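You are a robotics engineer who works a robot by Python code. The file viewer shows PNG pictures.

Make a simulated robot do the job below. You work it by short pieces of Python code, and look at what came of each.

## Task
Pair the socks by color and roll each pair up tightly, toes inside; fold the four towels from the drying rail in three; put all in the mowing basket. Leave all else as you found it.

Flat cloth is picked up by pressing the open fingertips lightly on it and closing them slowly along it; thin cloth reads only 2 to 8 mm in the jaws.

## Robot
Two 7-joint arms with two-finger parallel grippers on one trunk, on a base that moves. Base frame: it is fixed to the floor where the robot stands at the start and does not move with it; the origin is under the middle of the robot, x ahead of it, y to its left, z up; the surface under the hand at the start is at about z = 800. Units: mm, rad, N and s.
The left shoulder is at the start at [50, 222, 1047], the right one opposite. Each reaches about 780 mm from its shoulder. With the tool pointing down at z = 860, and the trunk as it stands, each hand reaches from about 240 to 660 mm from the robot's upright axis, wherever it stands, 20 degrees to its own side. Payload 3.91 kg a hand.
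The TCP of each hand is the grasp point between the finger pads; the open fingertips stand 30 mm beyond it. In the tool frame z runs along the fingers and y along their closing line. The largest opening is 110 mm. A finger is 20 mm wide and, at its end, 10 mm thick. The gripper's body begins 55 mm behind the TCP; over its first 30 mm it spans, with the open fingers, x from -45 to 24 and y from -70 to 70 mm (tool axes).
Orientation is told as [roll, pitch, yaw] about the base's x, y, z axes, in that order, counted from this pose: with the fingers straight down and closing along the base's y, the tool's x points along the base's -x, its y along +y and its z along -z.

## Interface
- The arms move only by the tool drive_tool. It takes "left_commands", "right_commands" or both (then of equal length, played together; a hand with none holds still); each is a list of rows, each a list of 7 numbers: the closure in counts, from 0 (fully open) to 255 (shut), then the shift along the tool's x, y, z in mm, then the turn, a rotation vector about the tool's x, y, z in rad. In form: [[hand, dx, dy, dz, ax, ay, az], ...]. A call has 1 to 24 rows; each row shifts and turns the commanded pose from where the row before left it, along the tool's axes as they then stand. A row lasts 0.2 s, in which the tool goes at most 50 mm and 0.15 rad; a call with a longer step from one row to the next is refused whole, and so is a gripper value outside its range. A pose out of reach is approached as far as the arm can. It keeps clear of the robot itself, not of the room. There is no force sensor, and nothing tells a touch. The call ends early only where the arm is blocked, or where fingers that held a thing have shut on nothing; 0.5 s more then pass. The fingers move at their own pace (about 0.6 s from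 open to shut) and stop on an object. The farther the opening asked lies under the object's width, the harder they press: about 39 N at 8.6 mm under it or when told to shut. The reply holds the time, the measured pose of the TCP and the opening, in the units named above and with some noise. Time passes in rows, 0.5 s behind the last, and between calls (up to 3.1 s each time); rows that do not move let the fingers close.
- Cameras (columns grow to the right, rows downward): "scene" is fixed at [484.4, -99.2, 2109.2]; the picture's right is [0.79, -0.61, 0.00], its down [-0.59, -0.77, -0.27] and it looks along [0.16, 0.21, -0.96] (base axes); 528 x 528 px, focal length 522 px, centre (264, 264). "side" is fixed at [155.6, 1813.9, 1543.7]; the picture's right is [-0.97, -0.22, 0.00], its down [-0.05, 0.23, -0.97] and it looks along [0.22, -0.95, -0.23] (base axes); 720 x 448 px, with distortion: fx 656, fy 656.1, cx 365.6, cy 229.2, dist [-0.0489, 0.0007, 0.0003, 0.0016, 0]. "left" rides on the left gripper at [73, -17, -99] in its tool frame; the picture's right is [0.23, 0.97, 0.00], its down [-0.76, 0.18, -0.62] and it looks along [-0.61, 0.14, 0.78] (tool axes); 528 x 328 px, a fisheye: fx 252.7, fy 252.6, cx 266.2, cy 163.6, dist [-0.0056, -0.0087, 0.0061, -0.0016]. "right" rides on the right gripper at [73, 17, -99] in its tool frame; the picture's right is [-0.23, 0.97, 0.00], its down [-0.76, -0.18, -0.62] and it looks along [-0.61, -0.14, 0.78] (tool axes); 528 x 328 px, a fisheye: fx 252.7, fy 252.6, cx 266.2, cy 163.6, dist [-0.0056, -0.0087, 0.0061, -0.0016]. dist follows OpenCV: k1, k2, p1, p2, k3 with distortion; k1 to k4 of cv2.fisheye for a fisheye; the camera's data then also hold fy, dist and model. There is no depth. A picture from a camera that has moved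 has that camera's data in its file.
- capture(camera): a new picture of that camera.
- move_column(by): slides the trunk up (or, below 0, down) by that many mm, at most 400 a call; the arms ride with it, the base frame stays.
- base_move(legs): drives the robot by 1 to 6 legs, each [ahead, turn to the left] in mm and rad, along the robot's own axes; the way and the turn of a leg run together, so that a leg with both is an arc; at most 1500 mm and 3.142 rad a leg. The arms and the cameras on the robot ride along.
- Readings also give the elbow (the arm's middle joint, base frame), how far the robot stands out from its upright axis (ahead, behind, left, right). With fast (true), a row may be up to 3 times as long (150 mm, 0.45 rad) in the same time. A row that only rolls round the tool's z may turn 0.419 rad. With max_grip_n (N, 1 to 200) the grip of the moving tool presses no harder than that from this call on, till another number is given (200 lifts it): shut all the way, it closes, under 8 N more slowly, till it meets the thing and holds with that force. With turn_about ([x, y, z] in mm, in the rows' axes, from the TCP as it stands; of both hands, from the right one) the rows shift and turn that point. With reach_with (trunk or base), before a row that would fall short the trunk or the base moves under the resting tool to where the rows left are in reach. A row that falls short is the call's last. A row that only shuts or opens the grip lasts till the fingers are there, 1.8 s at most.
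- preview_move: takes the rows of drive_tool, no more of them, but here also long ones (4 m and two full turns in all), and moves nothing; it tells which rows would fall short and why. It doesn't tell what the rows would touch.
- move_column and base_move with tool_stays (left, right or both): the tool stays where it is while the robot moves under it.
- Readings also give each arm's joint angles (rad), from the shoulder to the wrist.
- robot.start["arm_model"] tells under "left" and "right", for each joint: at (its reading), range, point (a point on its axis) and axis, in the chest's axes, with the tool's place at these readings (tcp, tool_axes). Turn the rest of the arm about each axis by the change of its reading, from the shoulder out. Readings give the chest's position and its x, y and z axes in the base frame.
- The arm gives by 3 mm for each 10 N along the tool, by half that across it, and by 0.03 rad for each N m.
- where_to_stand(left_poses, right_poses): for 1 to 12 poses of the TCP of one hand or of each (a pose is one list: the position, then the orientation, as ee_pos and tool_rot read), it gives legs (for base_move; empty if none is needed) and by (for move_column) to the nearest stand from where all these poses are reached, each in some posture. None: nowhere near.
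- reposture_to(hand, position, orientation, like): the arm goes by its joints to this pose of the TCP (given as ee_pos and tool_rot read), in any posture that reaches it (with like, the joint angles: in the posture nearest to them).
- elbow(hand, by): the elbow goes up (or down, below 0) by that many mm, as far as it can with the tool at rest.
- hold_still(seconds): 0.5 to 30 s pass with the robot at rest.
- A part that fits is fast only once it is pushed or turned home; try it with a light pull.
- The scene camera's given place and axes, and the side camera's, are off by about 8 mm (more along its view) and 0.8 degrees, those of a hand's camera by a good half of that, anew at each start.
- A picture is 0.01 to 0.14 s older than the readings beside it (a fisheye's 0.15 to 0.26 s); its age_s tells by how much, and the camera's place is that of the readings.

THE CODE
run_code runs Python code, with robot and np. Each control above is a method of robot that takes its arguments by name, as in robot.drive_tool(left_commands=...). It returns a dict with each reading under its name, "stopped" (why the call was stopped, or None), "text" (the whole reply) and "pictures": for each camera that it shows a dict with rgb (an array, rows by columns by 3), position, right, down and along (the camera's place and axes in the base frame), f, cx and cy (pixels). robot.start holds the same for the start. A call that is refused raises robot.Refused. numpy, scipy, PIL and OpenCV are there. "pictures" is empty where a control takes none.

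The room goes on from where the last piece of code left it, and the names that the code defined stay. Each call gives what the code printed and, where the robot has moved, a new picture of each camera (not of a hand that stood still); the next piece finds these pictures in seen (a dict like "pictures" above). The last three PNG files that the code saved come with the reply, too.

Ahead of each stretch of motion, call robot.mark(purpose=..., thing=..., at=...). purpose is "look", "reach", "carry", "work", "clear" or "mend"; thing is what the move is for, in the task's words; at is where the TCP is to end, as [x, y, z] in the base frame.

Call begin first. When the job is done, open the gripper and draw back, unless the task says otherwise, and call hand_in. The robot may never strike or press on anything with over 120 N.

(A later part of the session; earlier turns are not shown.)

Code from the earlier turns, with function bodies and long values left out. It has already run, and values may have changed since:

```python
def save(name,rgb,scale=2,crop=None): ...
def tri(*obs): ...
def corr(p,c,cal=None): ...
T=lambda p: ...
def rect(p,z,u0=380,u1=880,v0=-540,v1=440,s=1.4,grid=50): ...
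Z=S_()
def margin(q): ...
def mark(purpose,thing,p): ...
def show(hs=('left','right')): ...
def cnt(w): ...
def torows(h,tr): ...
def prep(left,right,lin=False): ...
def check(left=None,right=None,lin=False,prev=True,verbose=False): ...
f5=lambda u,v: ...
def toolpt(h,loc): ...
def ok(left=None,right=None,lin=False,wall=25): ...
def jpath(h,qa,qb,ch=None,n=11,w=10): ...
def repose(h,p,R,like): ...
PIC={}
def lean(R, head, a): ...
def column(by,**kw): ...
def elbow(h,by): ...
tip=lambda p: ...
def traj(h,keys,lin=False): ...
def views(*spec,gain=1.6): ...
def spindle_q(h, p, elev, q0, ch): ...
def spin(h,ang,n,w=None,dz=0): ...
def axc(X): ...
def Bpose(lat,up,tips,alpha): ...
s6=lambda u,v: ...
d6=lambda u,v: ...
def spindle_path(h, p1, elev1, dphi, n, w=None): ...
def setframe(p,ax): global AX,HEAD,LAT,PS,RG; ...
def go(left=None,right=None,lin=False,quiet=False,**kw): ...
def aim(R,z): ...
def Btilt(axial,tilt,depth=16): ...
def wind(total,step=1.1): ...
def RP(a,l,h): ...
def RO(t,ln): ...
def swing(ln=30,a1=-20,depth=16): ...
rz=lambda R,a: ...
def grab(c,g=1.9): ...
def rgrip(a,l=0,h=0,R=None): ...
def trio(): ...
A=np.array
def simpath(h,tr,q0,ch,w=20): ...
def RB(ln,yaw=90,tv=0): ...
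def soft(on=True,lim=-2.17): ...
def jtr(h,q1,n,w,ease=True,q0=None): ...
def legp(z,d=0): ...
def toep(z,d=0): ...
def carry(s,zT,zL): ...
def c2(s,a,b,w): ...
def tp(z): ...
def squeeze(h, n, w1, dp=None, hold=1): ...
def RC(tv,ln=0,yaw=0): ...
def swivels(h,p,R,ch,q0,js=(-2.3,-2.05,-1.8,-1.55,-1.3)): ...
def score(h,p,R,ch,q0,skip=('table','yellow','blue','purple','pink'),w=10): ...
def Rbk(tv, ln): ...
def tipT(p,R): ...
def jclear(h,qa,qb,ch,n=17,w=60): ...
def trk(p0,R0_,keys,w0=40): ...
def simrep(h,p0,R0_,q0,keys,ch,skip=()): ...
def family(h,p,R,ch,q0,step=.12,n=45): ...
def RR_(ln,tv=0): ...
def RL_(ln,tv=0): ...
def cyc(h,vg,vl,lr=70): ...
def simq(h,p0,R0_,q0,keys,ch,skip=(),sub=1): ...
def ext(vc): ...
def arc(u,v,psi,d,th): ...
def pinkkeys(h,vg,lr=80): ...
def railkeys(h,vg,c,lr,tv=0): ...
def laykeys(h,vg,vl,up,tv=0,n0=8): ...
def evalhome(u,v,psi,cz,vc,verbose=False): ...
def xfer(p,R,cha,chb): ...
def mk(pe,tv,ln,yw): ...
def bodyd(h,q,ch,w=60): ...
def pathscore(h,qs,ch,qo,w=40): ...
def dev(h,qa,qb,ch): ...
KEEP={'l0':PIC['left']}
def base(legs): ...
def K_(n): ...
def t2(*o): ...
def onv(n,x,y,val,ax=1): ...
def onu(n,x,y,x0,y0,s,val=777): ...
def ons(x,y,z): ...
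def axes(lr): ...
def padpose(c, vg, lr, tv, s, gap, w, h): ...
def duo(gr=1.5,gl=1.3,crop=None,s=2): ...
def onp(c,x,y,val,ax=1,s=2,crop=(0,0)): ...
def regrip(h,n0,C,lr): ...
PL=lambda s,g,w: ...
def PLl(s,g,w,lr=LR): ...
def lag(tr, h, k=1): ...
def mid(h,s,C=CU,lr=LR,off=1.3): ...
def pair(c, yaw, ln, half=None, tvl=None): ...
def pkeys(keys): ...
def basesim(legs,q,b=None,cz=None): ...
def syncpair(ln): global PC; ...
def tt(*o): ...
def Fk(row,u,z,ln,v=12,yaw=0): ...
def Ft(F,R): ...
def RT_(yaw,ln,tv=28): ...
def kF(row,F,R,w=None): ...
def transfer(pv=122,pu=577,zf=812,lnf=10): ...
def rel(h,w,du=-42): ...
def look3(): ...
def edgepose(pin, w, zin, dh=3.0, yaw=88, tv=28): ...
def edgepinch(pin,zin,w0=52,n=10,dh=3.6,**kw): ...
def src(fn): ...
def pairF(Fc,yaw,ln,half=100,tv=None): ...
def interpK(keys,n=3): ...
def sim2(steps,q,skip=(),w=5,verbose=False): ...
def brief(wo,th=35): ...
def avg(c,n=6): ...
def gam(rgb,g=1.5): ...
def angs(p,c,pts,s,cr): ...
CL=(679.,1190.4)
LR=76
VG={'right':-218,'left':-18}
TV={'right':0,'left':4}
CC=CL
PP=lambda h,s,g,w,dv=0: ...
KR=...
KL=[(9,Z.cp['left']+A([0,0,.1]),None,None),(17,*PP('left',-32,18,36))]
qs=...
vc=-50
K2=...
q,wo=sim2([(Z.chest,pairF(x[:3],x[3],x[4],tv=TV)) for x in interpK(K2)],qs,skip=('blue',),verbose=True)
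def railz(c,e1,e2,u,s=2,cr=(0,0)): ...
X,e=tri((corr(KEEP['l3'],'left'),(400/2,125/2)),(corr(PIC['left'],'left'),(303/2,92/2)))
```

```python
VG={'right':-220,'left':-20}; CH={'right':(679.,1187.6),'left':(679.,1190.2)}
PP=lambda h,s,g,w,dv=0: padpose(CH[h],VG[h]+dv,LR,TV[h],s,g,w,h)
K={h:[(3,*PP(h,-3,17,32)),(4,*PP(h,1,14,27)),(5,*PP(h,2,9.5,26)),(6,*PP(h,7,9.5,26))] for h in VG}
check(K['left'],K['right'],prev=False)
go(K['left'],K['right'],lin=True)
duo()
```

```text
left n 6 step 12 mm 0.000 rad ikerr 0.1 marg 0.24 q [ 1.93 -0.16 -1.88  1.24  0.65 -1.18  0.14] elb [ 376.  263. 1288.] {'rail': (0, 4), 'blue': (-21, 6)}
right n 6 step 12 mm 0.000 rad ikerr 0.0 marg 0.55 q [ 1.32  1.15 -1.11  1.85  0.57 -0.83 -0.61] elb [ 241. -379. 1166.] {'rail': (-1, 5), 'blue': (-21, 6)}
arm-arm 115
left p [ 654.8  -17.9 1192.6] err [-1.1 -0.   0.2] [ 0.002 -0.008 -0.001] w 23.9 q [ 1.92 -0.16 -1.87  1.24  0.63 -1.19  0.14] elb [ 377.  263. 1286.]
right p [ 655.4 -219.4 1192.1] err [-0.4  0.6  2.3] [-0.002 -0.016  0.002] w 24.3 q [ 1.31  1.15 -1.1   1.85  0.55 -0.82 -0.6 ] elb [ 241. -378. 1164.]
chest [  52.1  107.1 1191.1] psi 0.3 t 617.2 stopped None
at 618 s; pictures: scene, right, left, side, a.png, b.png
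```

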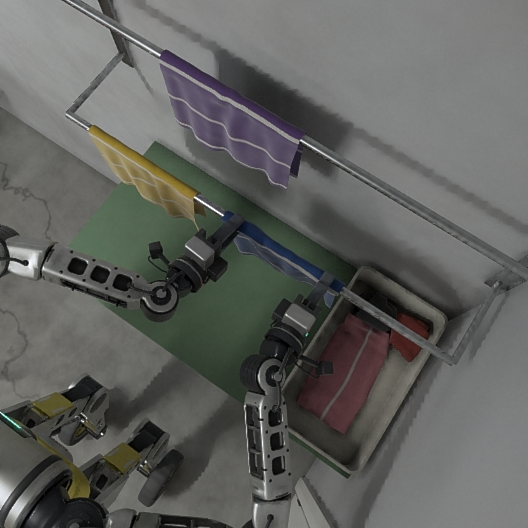

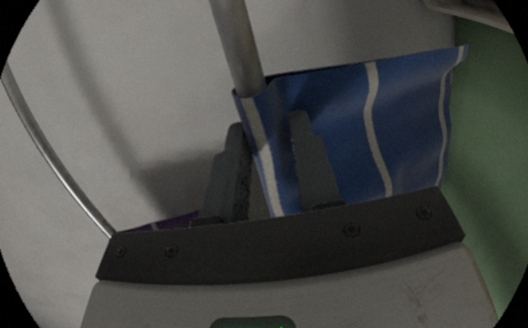

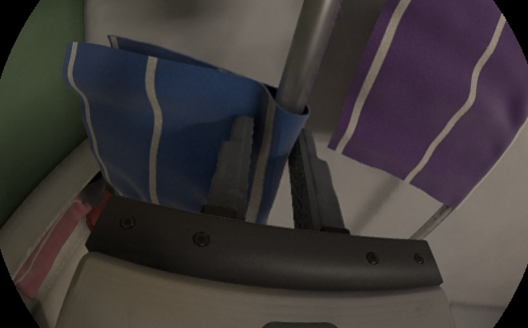

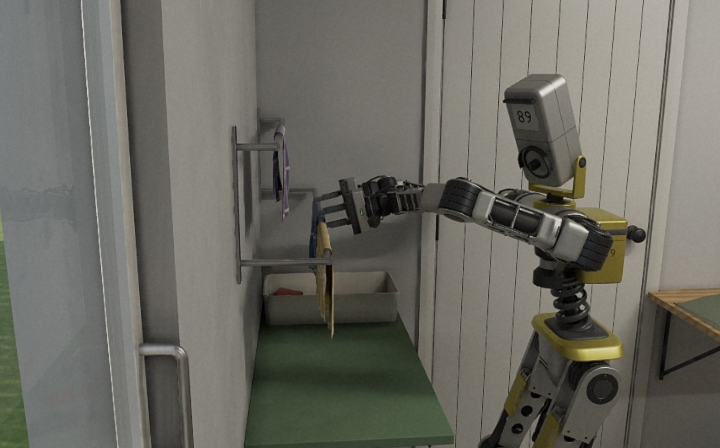

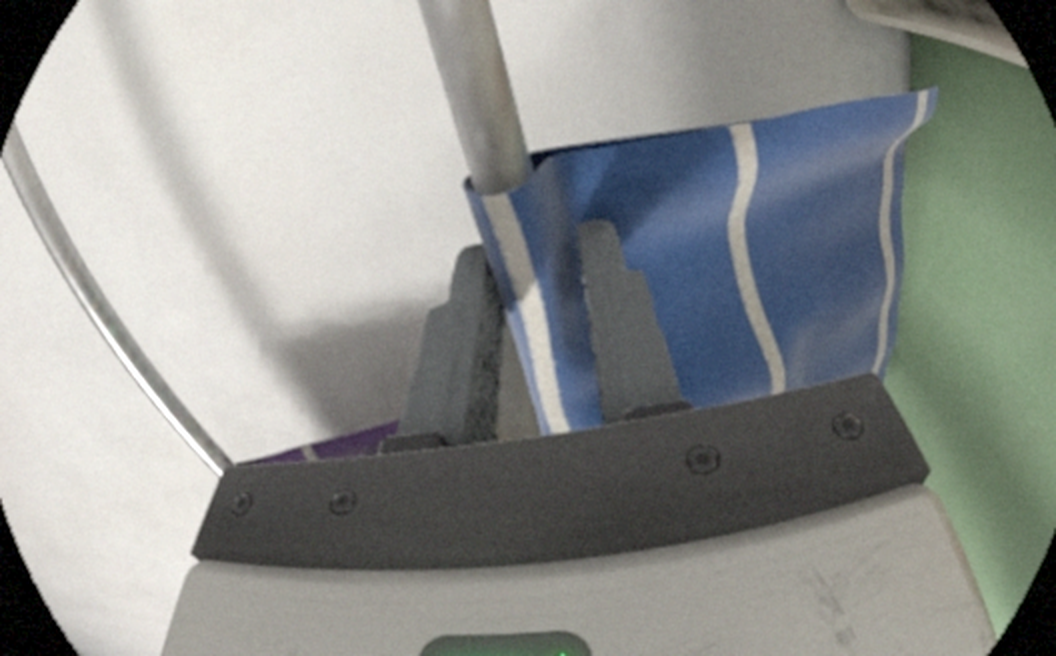

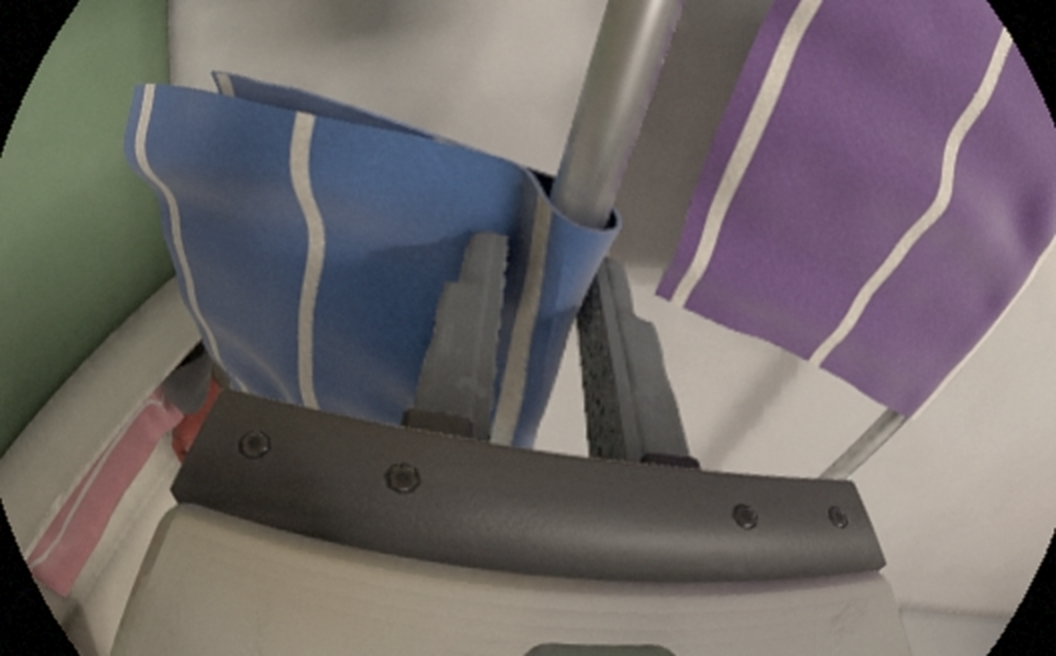

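```python
CH={'right':(679.,1190.0),'left':(679.,1190.2)}
K={h:[(1,*PP(h,12,9.5,26)),(5,*PP(h,42,9.5,26))] for h in VG}
mark('work','blue towel',K['right'][-1][1])
go(K['left'],K['right'],lin=True)
duo()
```

```text
left p [ 688.9  -17.8 1184. ] err [-0.9  0.1  0.1] [ 0.007  0.001 -0.003] w 24.3 q [ 1.88 -0.21 -1.9   1.06  0.65 -1.07  0.08] elb [ 378.  251. 1272.]
right p [ 689.2 -219.1 1183.6] err [-0.6  0.9 -0.1] [-0.002 -0.009  0.004] w 25.8 q [ 1.32  1.06 -1.12  1.7   0.56 -0.78 -0.65] elb [ 264. -364. 1159.]
chest [  52.6  107.  1190.5] psi 0.3 t 620.7 stopped None
at 622 s; pictures: scene, right, left, side, a.png, b.png
```

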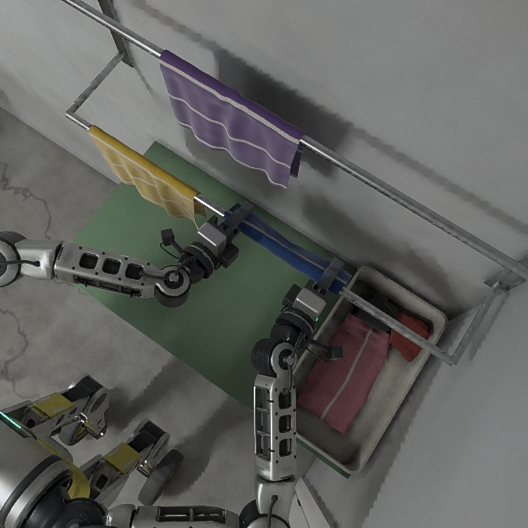

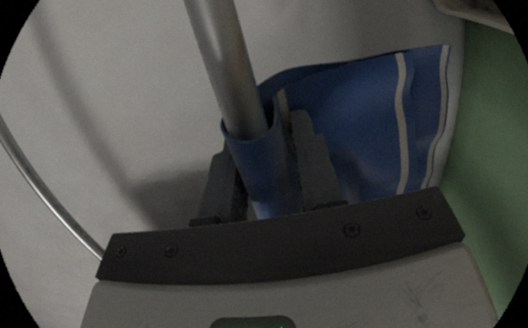

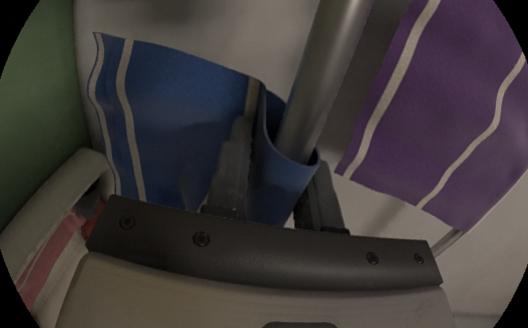

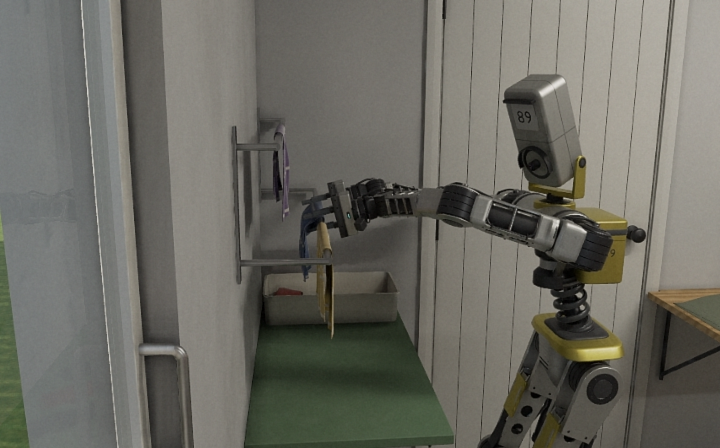

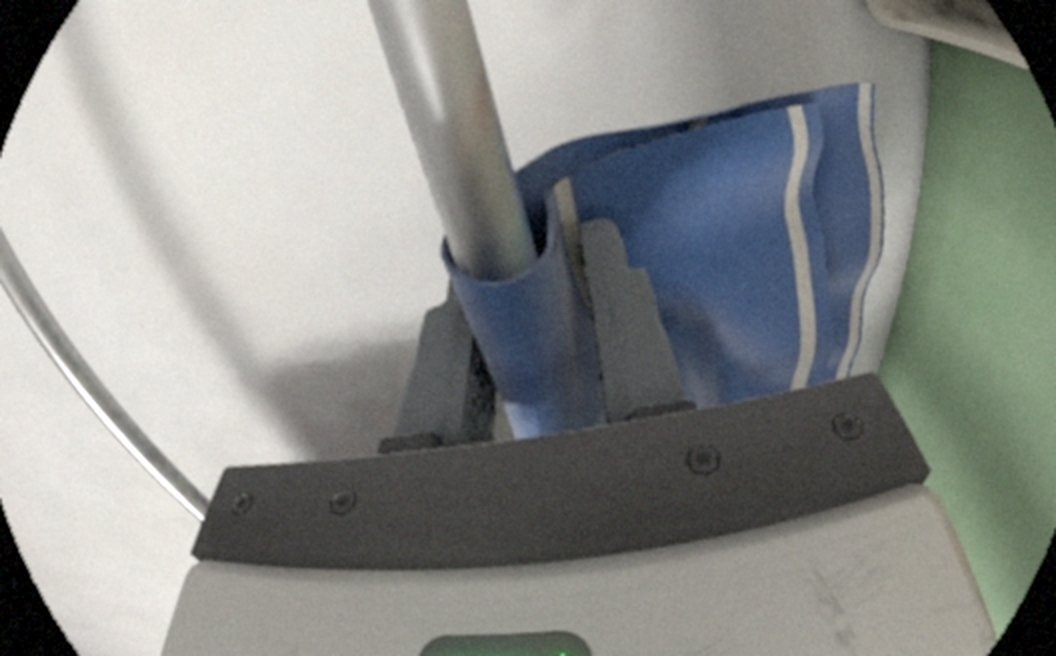

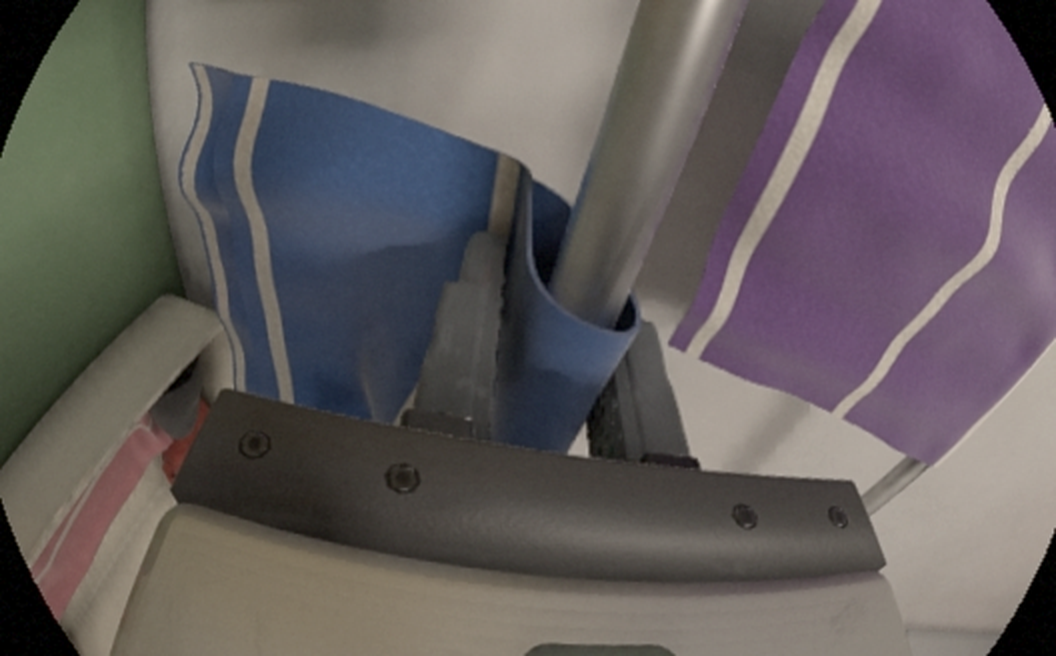

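```python
def tl(h,X): return (Z.R[h].T@(A(X)-Z.p[h])-A([0,0,30])).round(1)
for v in(-247,-251): print('R',v,[(onp('right',x,y,v),tl('right',onp('right',x,y,v))) for x,y in((563,180),(795,107),(864,85),(490,281))])
for v in(7,11): print('L',v,[(onp('left',x,y,v),tl('left',onp('left',x,y,v))) for x,y in((508,157),(261,78),(198,66),(600,326))])
save('a.png',gam(avg('right')['rgb'],2),7,(210,60,340,200)); save('b.png',gam(avg('left')['rgb'],1.7),7,(210,60,340,200)); save('c.png',gam(avg('scene')['rgb'],1.6),7,(210,185,370,310))
```

```text
R -247 [(array([ 701.5, -247. , 1165.2]), array([ 27.9,  15.1, -13.9])), (array([ 715.9, -247. , 1080.5]), array([27.8, 94.1, 19.9])), (array([ 729. , -247. , 1031.5]), array([ 27.7, 138.7,  44.1])), (array([ 665.7, -247. , 1189.9]), array([ 27.8,  -0.5, -54.5]))]
R -251 [(array([ 691.9, -251. , 1167.2]), array([ 31.9,  15.4, -23.7])), (array([ 705.1, -251. , 1089.6]), array([31.8, 87.8,  7.3])), (array([ 717. , -251. , 1044.6]), array([ 31.7, 128.8,  29.4])), (array([ 659. , -251. , 1189.8]), array([ 31.8,   1.1, -61. ]))]
L 7 [(array([ 730.1,    7. , 1156.5]), array([ 27.9, -16.9,  14.7])), (array([ 749. ,    7. , 1043.3]), array([  30.4, -122.1,   60.4])), (array([753.1,   7. , 997.6]), array([  31.1, -165.5,   75.5])), (array([ 667.9,    7. , 1194.8]), array([ 23.1,   5.2, -54.7]))]
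L 11 [(array([ 721. ,   11. , 1158.5]), array([ 31.2, -17.2,   5.1])), (array([ 738.6,   11. , 1052.8]), array([  33.5, -115.5,   47.8])), (array([ 742.5,   11. , 1010.2]), array([  34.2, -155.8,   61.9])), (array([ 662.9,   11. , 1194.3]), array([ 26.7,   3.5, -59.7]))]
at 622 s; pictures: a.png, b.png, c.png
```

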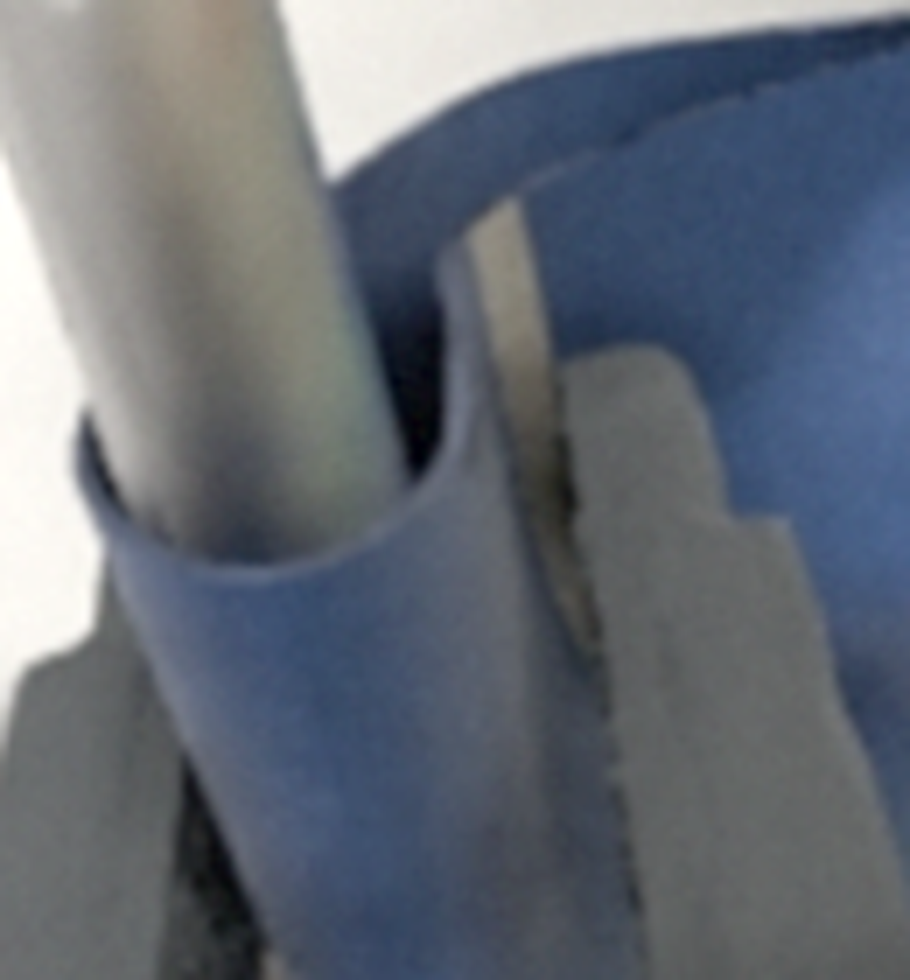

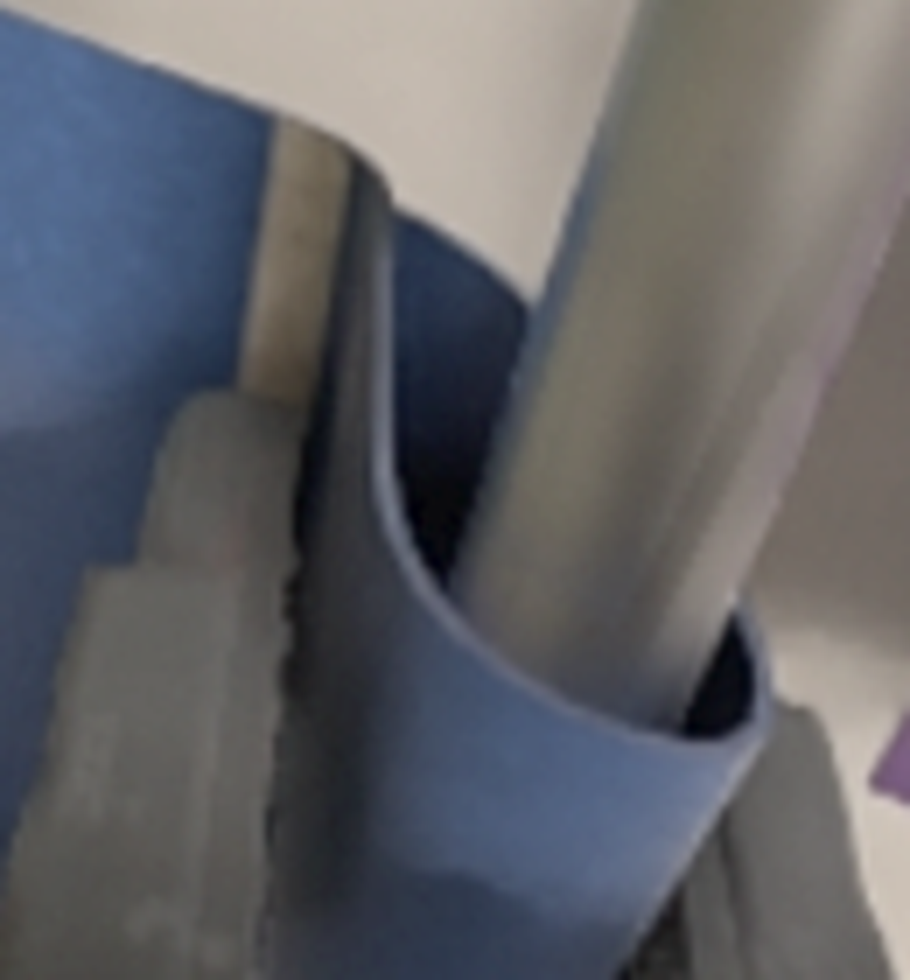

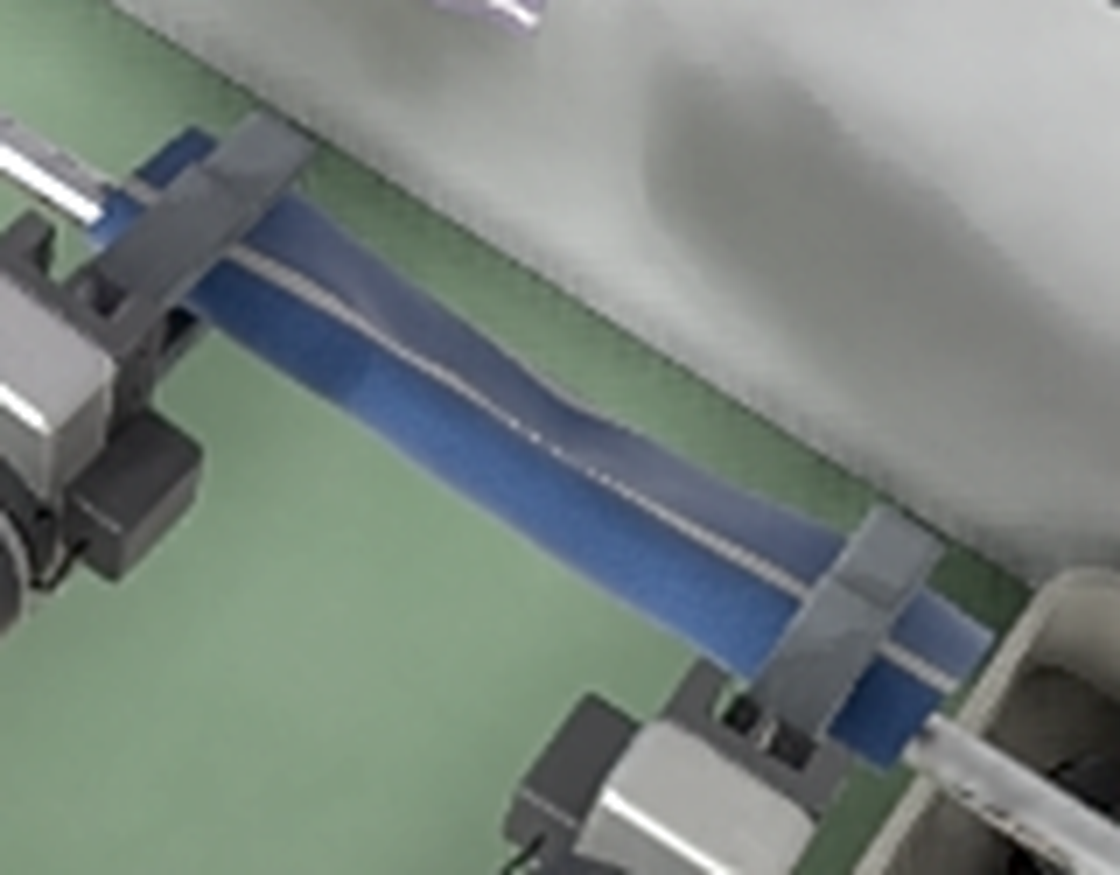

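```python
KL=[(1,*PP('left',49,9.5,26)),(2,*PP('left',49,19.5,26)),(3,*PP('left',45,19.5,26)),(7,*PP('left',13,19.5,26))]
KR=[(1,*PP('right',42.1,9.5,26)),(2,*PP('right',42,20,26)),(3,*PP('right',40,20,26)),(7,*PP('right',13,20,26))]
mark('work','blue towel',KR[-1][1])
go(KL,KR,lin=True)
duo(); save('c.png',gam(avg('scene')['rgb'],1.6),7,(210,185,370,310))
```

```text
left p [ 664.   -18.8 1197.9] err [-0.1 -0.9 -2.7] [ 0.001  0.004 -0.004] w 27.4 q [ 1.93 -0.17 -1.86  1.19  0.66 -1.16  0.1 ] elb [ 376.  261. 1286.]
right p [ 665.4 -219.9 1196.9] err [ 1.2  0.1 -4. ] [ 0.    -0.004  0.002] w 26.2 q [ 1.33  1.12 -1.09  1.81  0.59 -0.83 -0.65] elb [ 249. -375. 1165.]
chest [  53.9  106.2 1190.5] psi 0.3 t 624.3 stopped None
at 626 s; pictures: scene, right, left, side, a.png, b.png, c.png
```

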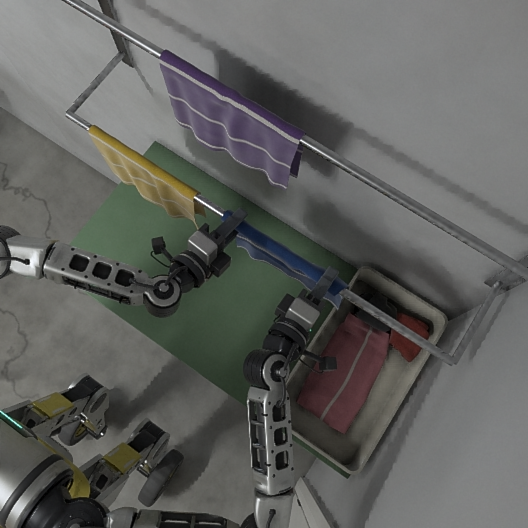

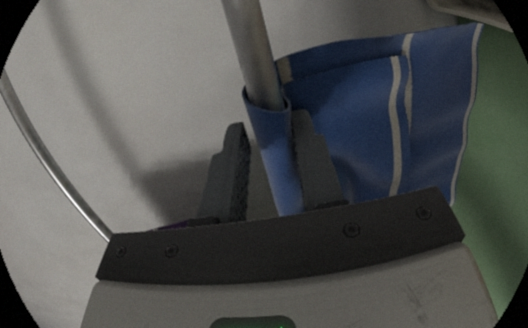

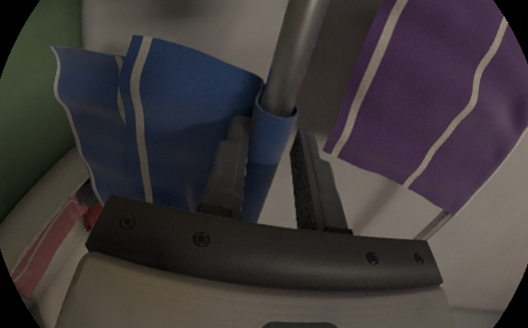

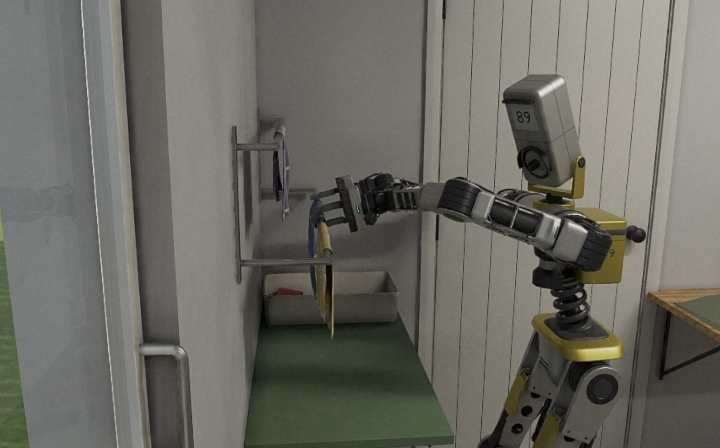

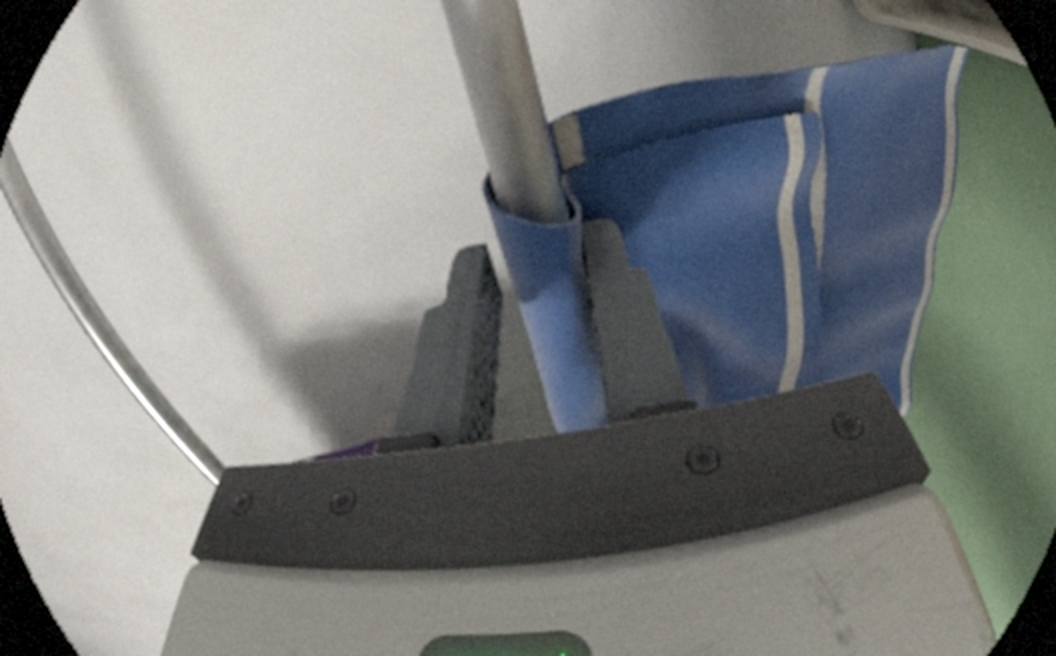

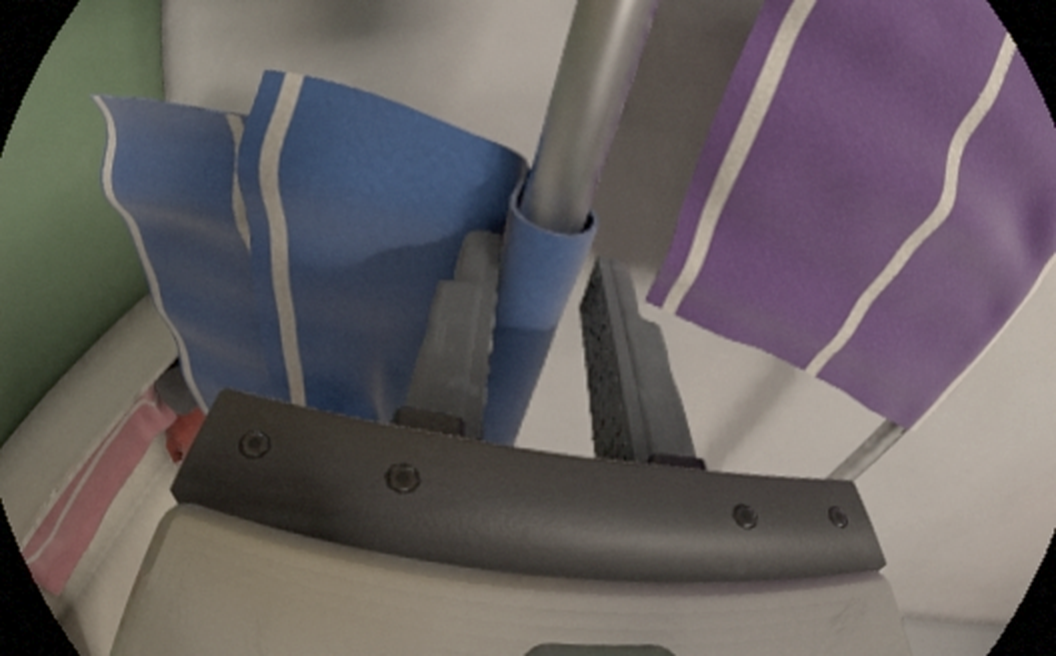

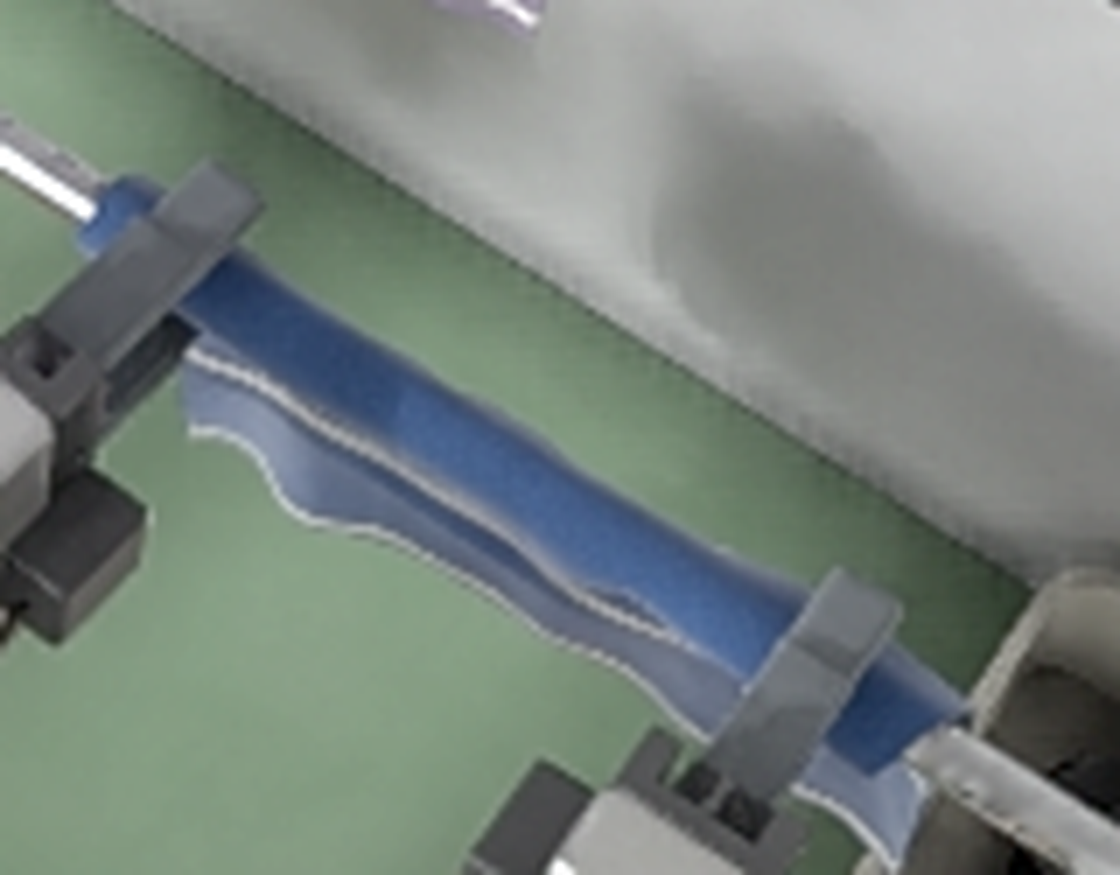

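```python
MM=lambda h,s,off=1.5: padpose(CH[h],VG[h],LR,TV[h],s,off,0,h)
K={h:[(1,MM(h,13,2.5)[0],None,0),(4,*MM(h,12.6)),(11,*MM(h,-16)),(14,*MM(h,-42))] for h in VG}
TL,TR=traj('left',K['left'],True),traj('right',K['right'],True)
mark('reach','blue towel',K['right'][1][1])
go(TL[:4],TR[:4],max_grip_n=25)
mark('carry','blue towel',K['right'][-1][1])
try: go(TL[4:],TR[4:])
except RuntimeError as e: print(e)
duo(); save('c.png',gam(avg('scene')['rgb'],1.6),7,(200,185,370,330))
```

```text
left p [ 662.9  -18.8 1193.8] err [ 0.3 -0.9 -2. ] [-0.002  0.002  0.001] w 18.6 q [ 1.92 -0.17 -1.86  1.2   0.65 -1.17  0.12] elb [ 377.  262. 1284.]
right p [ 663.5 -220.  1193.5] err [ 1.1  0.  -2.2] [ 0.002 -0.001 -0.002] w 18.2 q [ 1.32  1.13 -1.09  1.82  0.58 -0.84 -0.64] elb [ 248. -376. 1164.]
chest [  53.9  106.3 1190.6] psi 0.3 t 627.5 stopped None
left p [ 608.9  -18.6 1207.1] err [-0.7 -0.7 -2. ] [-0.    -0.001 -0.003] w 2.3 q [ 2.   -0.13 -1.83  1.43  0.67 -1.32  0.19] elb [ 371.  274. 1307.]
right p [ 609.3 -219.1 1208.1] err [-0.2  0.9 -0.8] [ 0.    -0.006  0.004] w 2.3 q [ 1.31  1.27 -1.05  2.03  0.62 -0.9  -0.58] elb [ 209. -394. 1174.]
chest [  53.   106.7 1191. ] psi 0.3 t 630.8 stopped None
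at 632 s; pictures: scene, right, left, side, a.png, b.png, c.png
```

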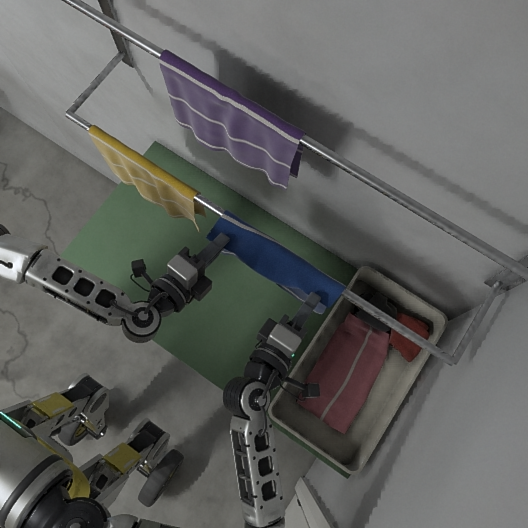

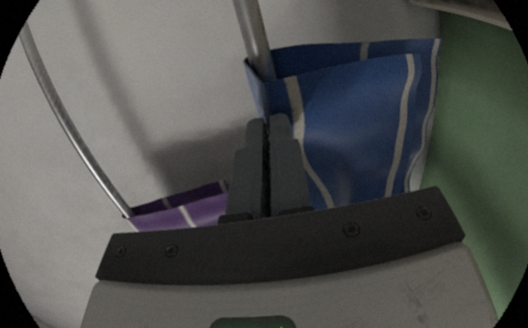

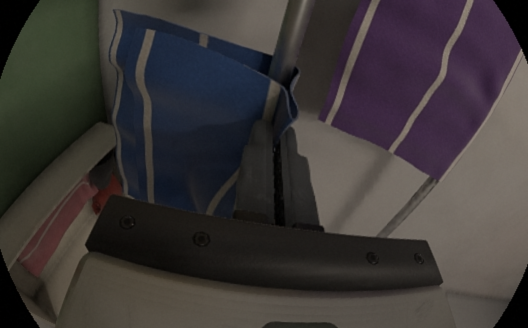

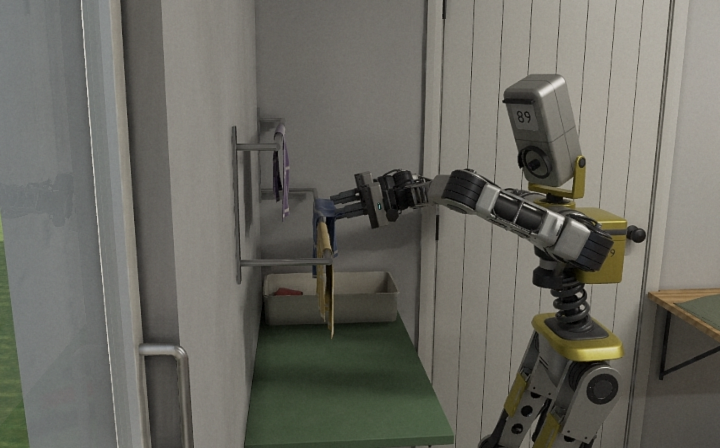

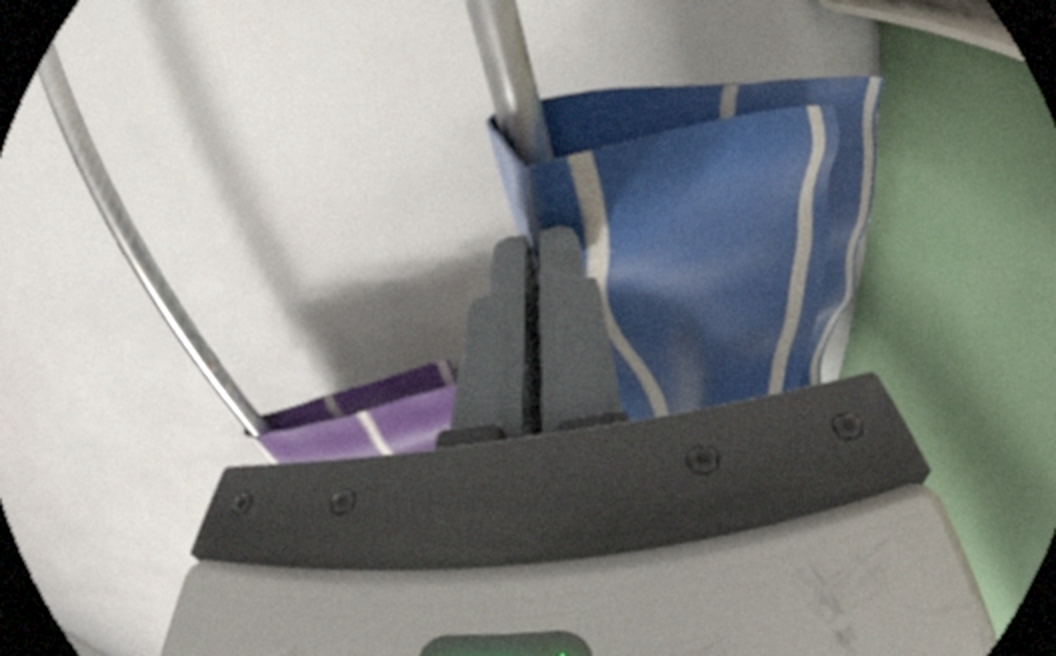

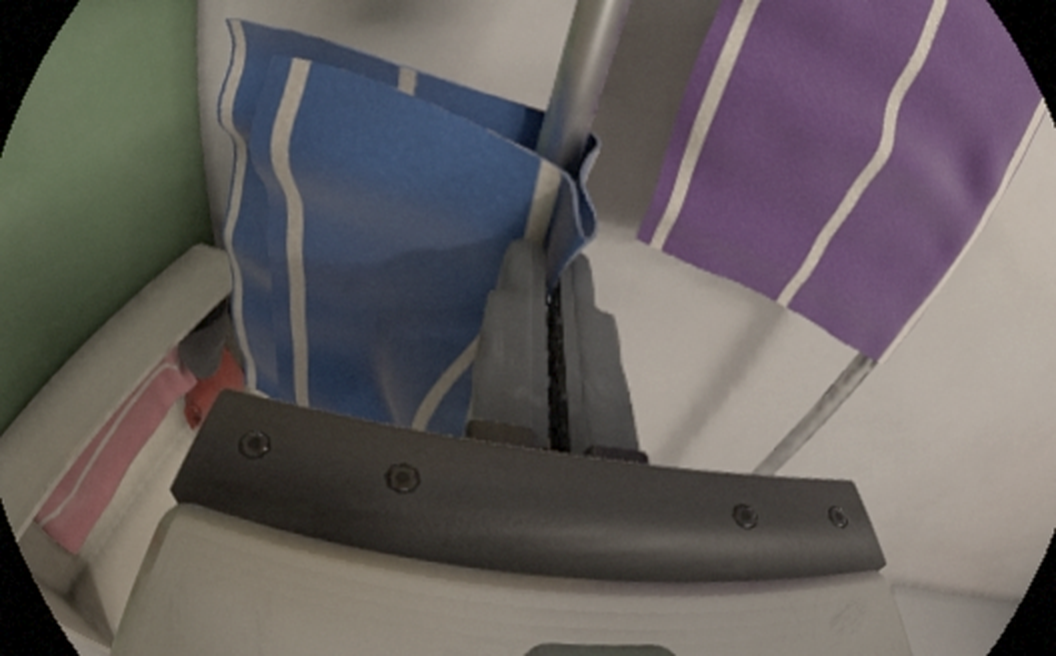

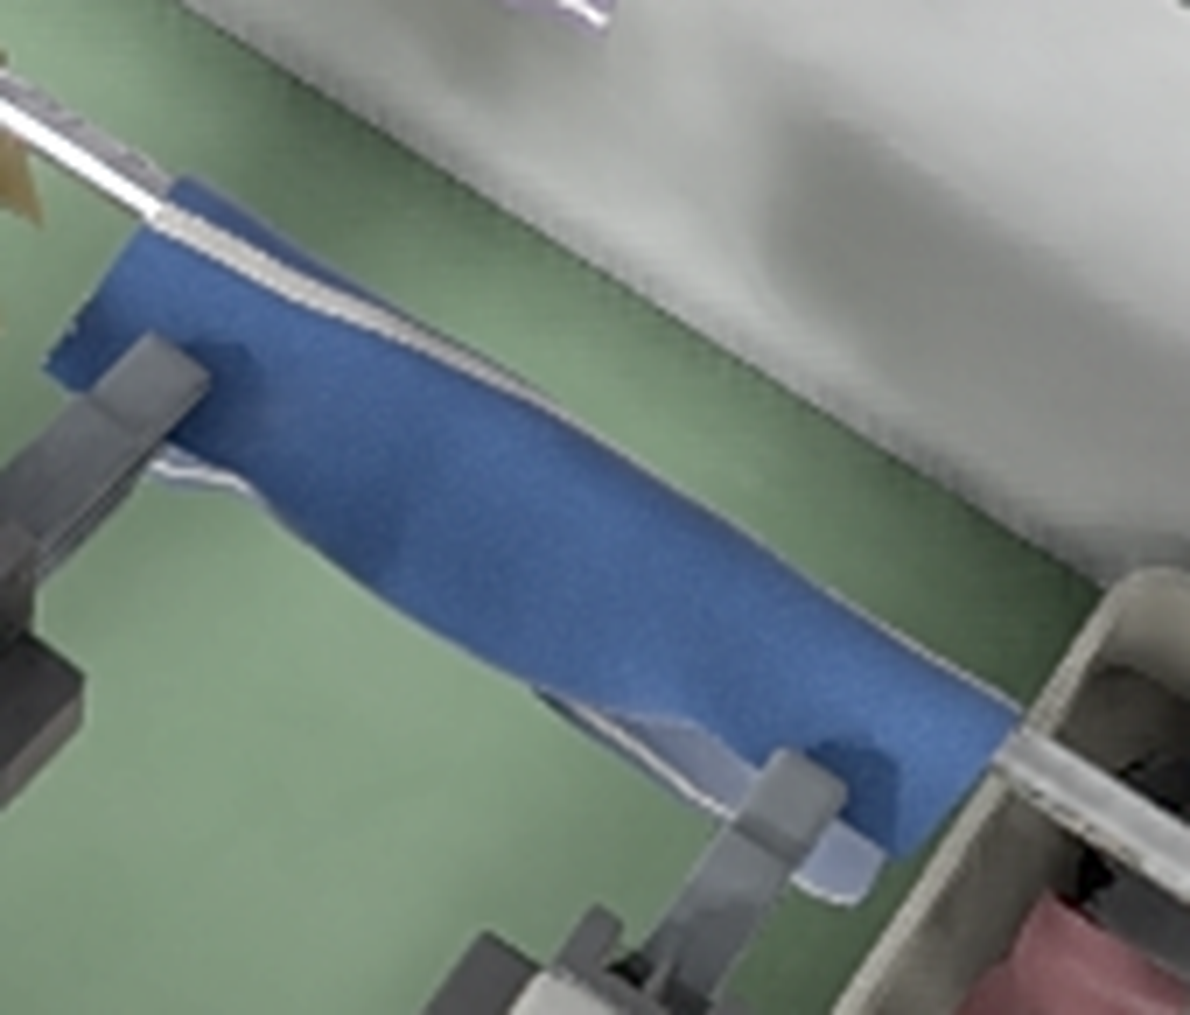

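```python
save('a.png',gam(avg('right',10)['rgb'],2.4),9,(225,50,325,160)); save('b.png',gam(avg('left')['rgb'],1.9),9,(230,55,330,165)); save('c.png',gam(avg('scene',10)['rgb'],1.8),16,(285,270,350,325))
for v in(-247,-251): print('R',v,[tl('right',onp('right',x,y,v)) for x,y in((530,165),(580,155),(814,107))])
for v in(7,11): print('L',v,[tl('left',onp('left',x,y,v)) for x,y in((593,238),(550,163),(302,60))])
```

```text
R -247 [array([28.1,  6.5,  2.4]), array([28. , 20.6,  2.3]), array([ 28. , 100.6,  18.4])]
R -251 [array([32. ,  7.6, -8.8]), array([32. , 20.6, -8.8]), array([32. , 93.8,  5.9])]
L 7 [array([ 26.1,   6.2, -24.2]), array([29. , -4. , 14.5]), array([  34.1, -114.6,   85.6])]
L 11 [array([ 29.6,   4.4, -31.4]), array([32.3, -5.2,  4.7]), array([  37.1, -108.3,   71.2])]
at 632 s; pictures: a.png, b.png, c.png
```

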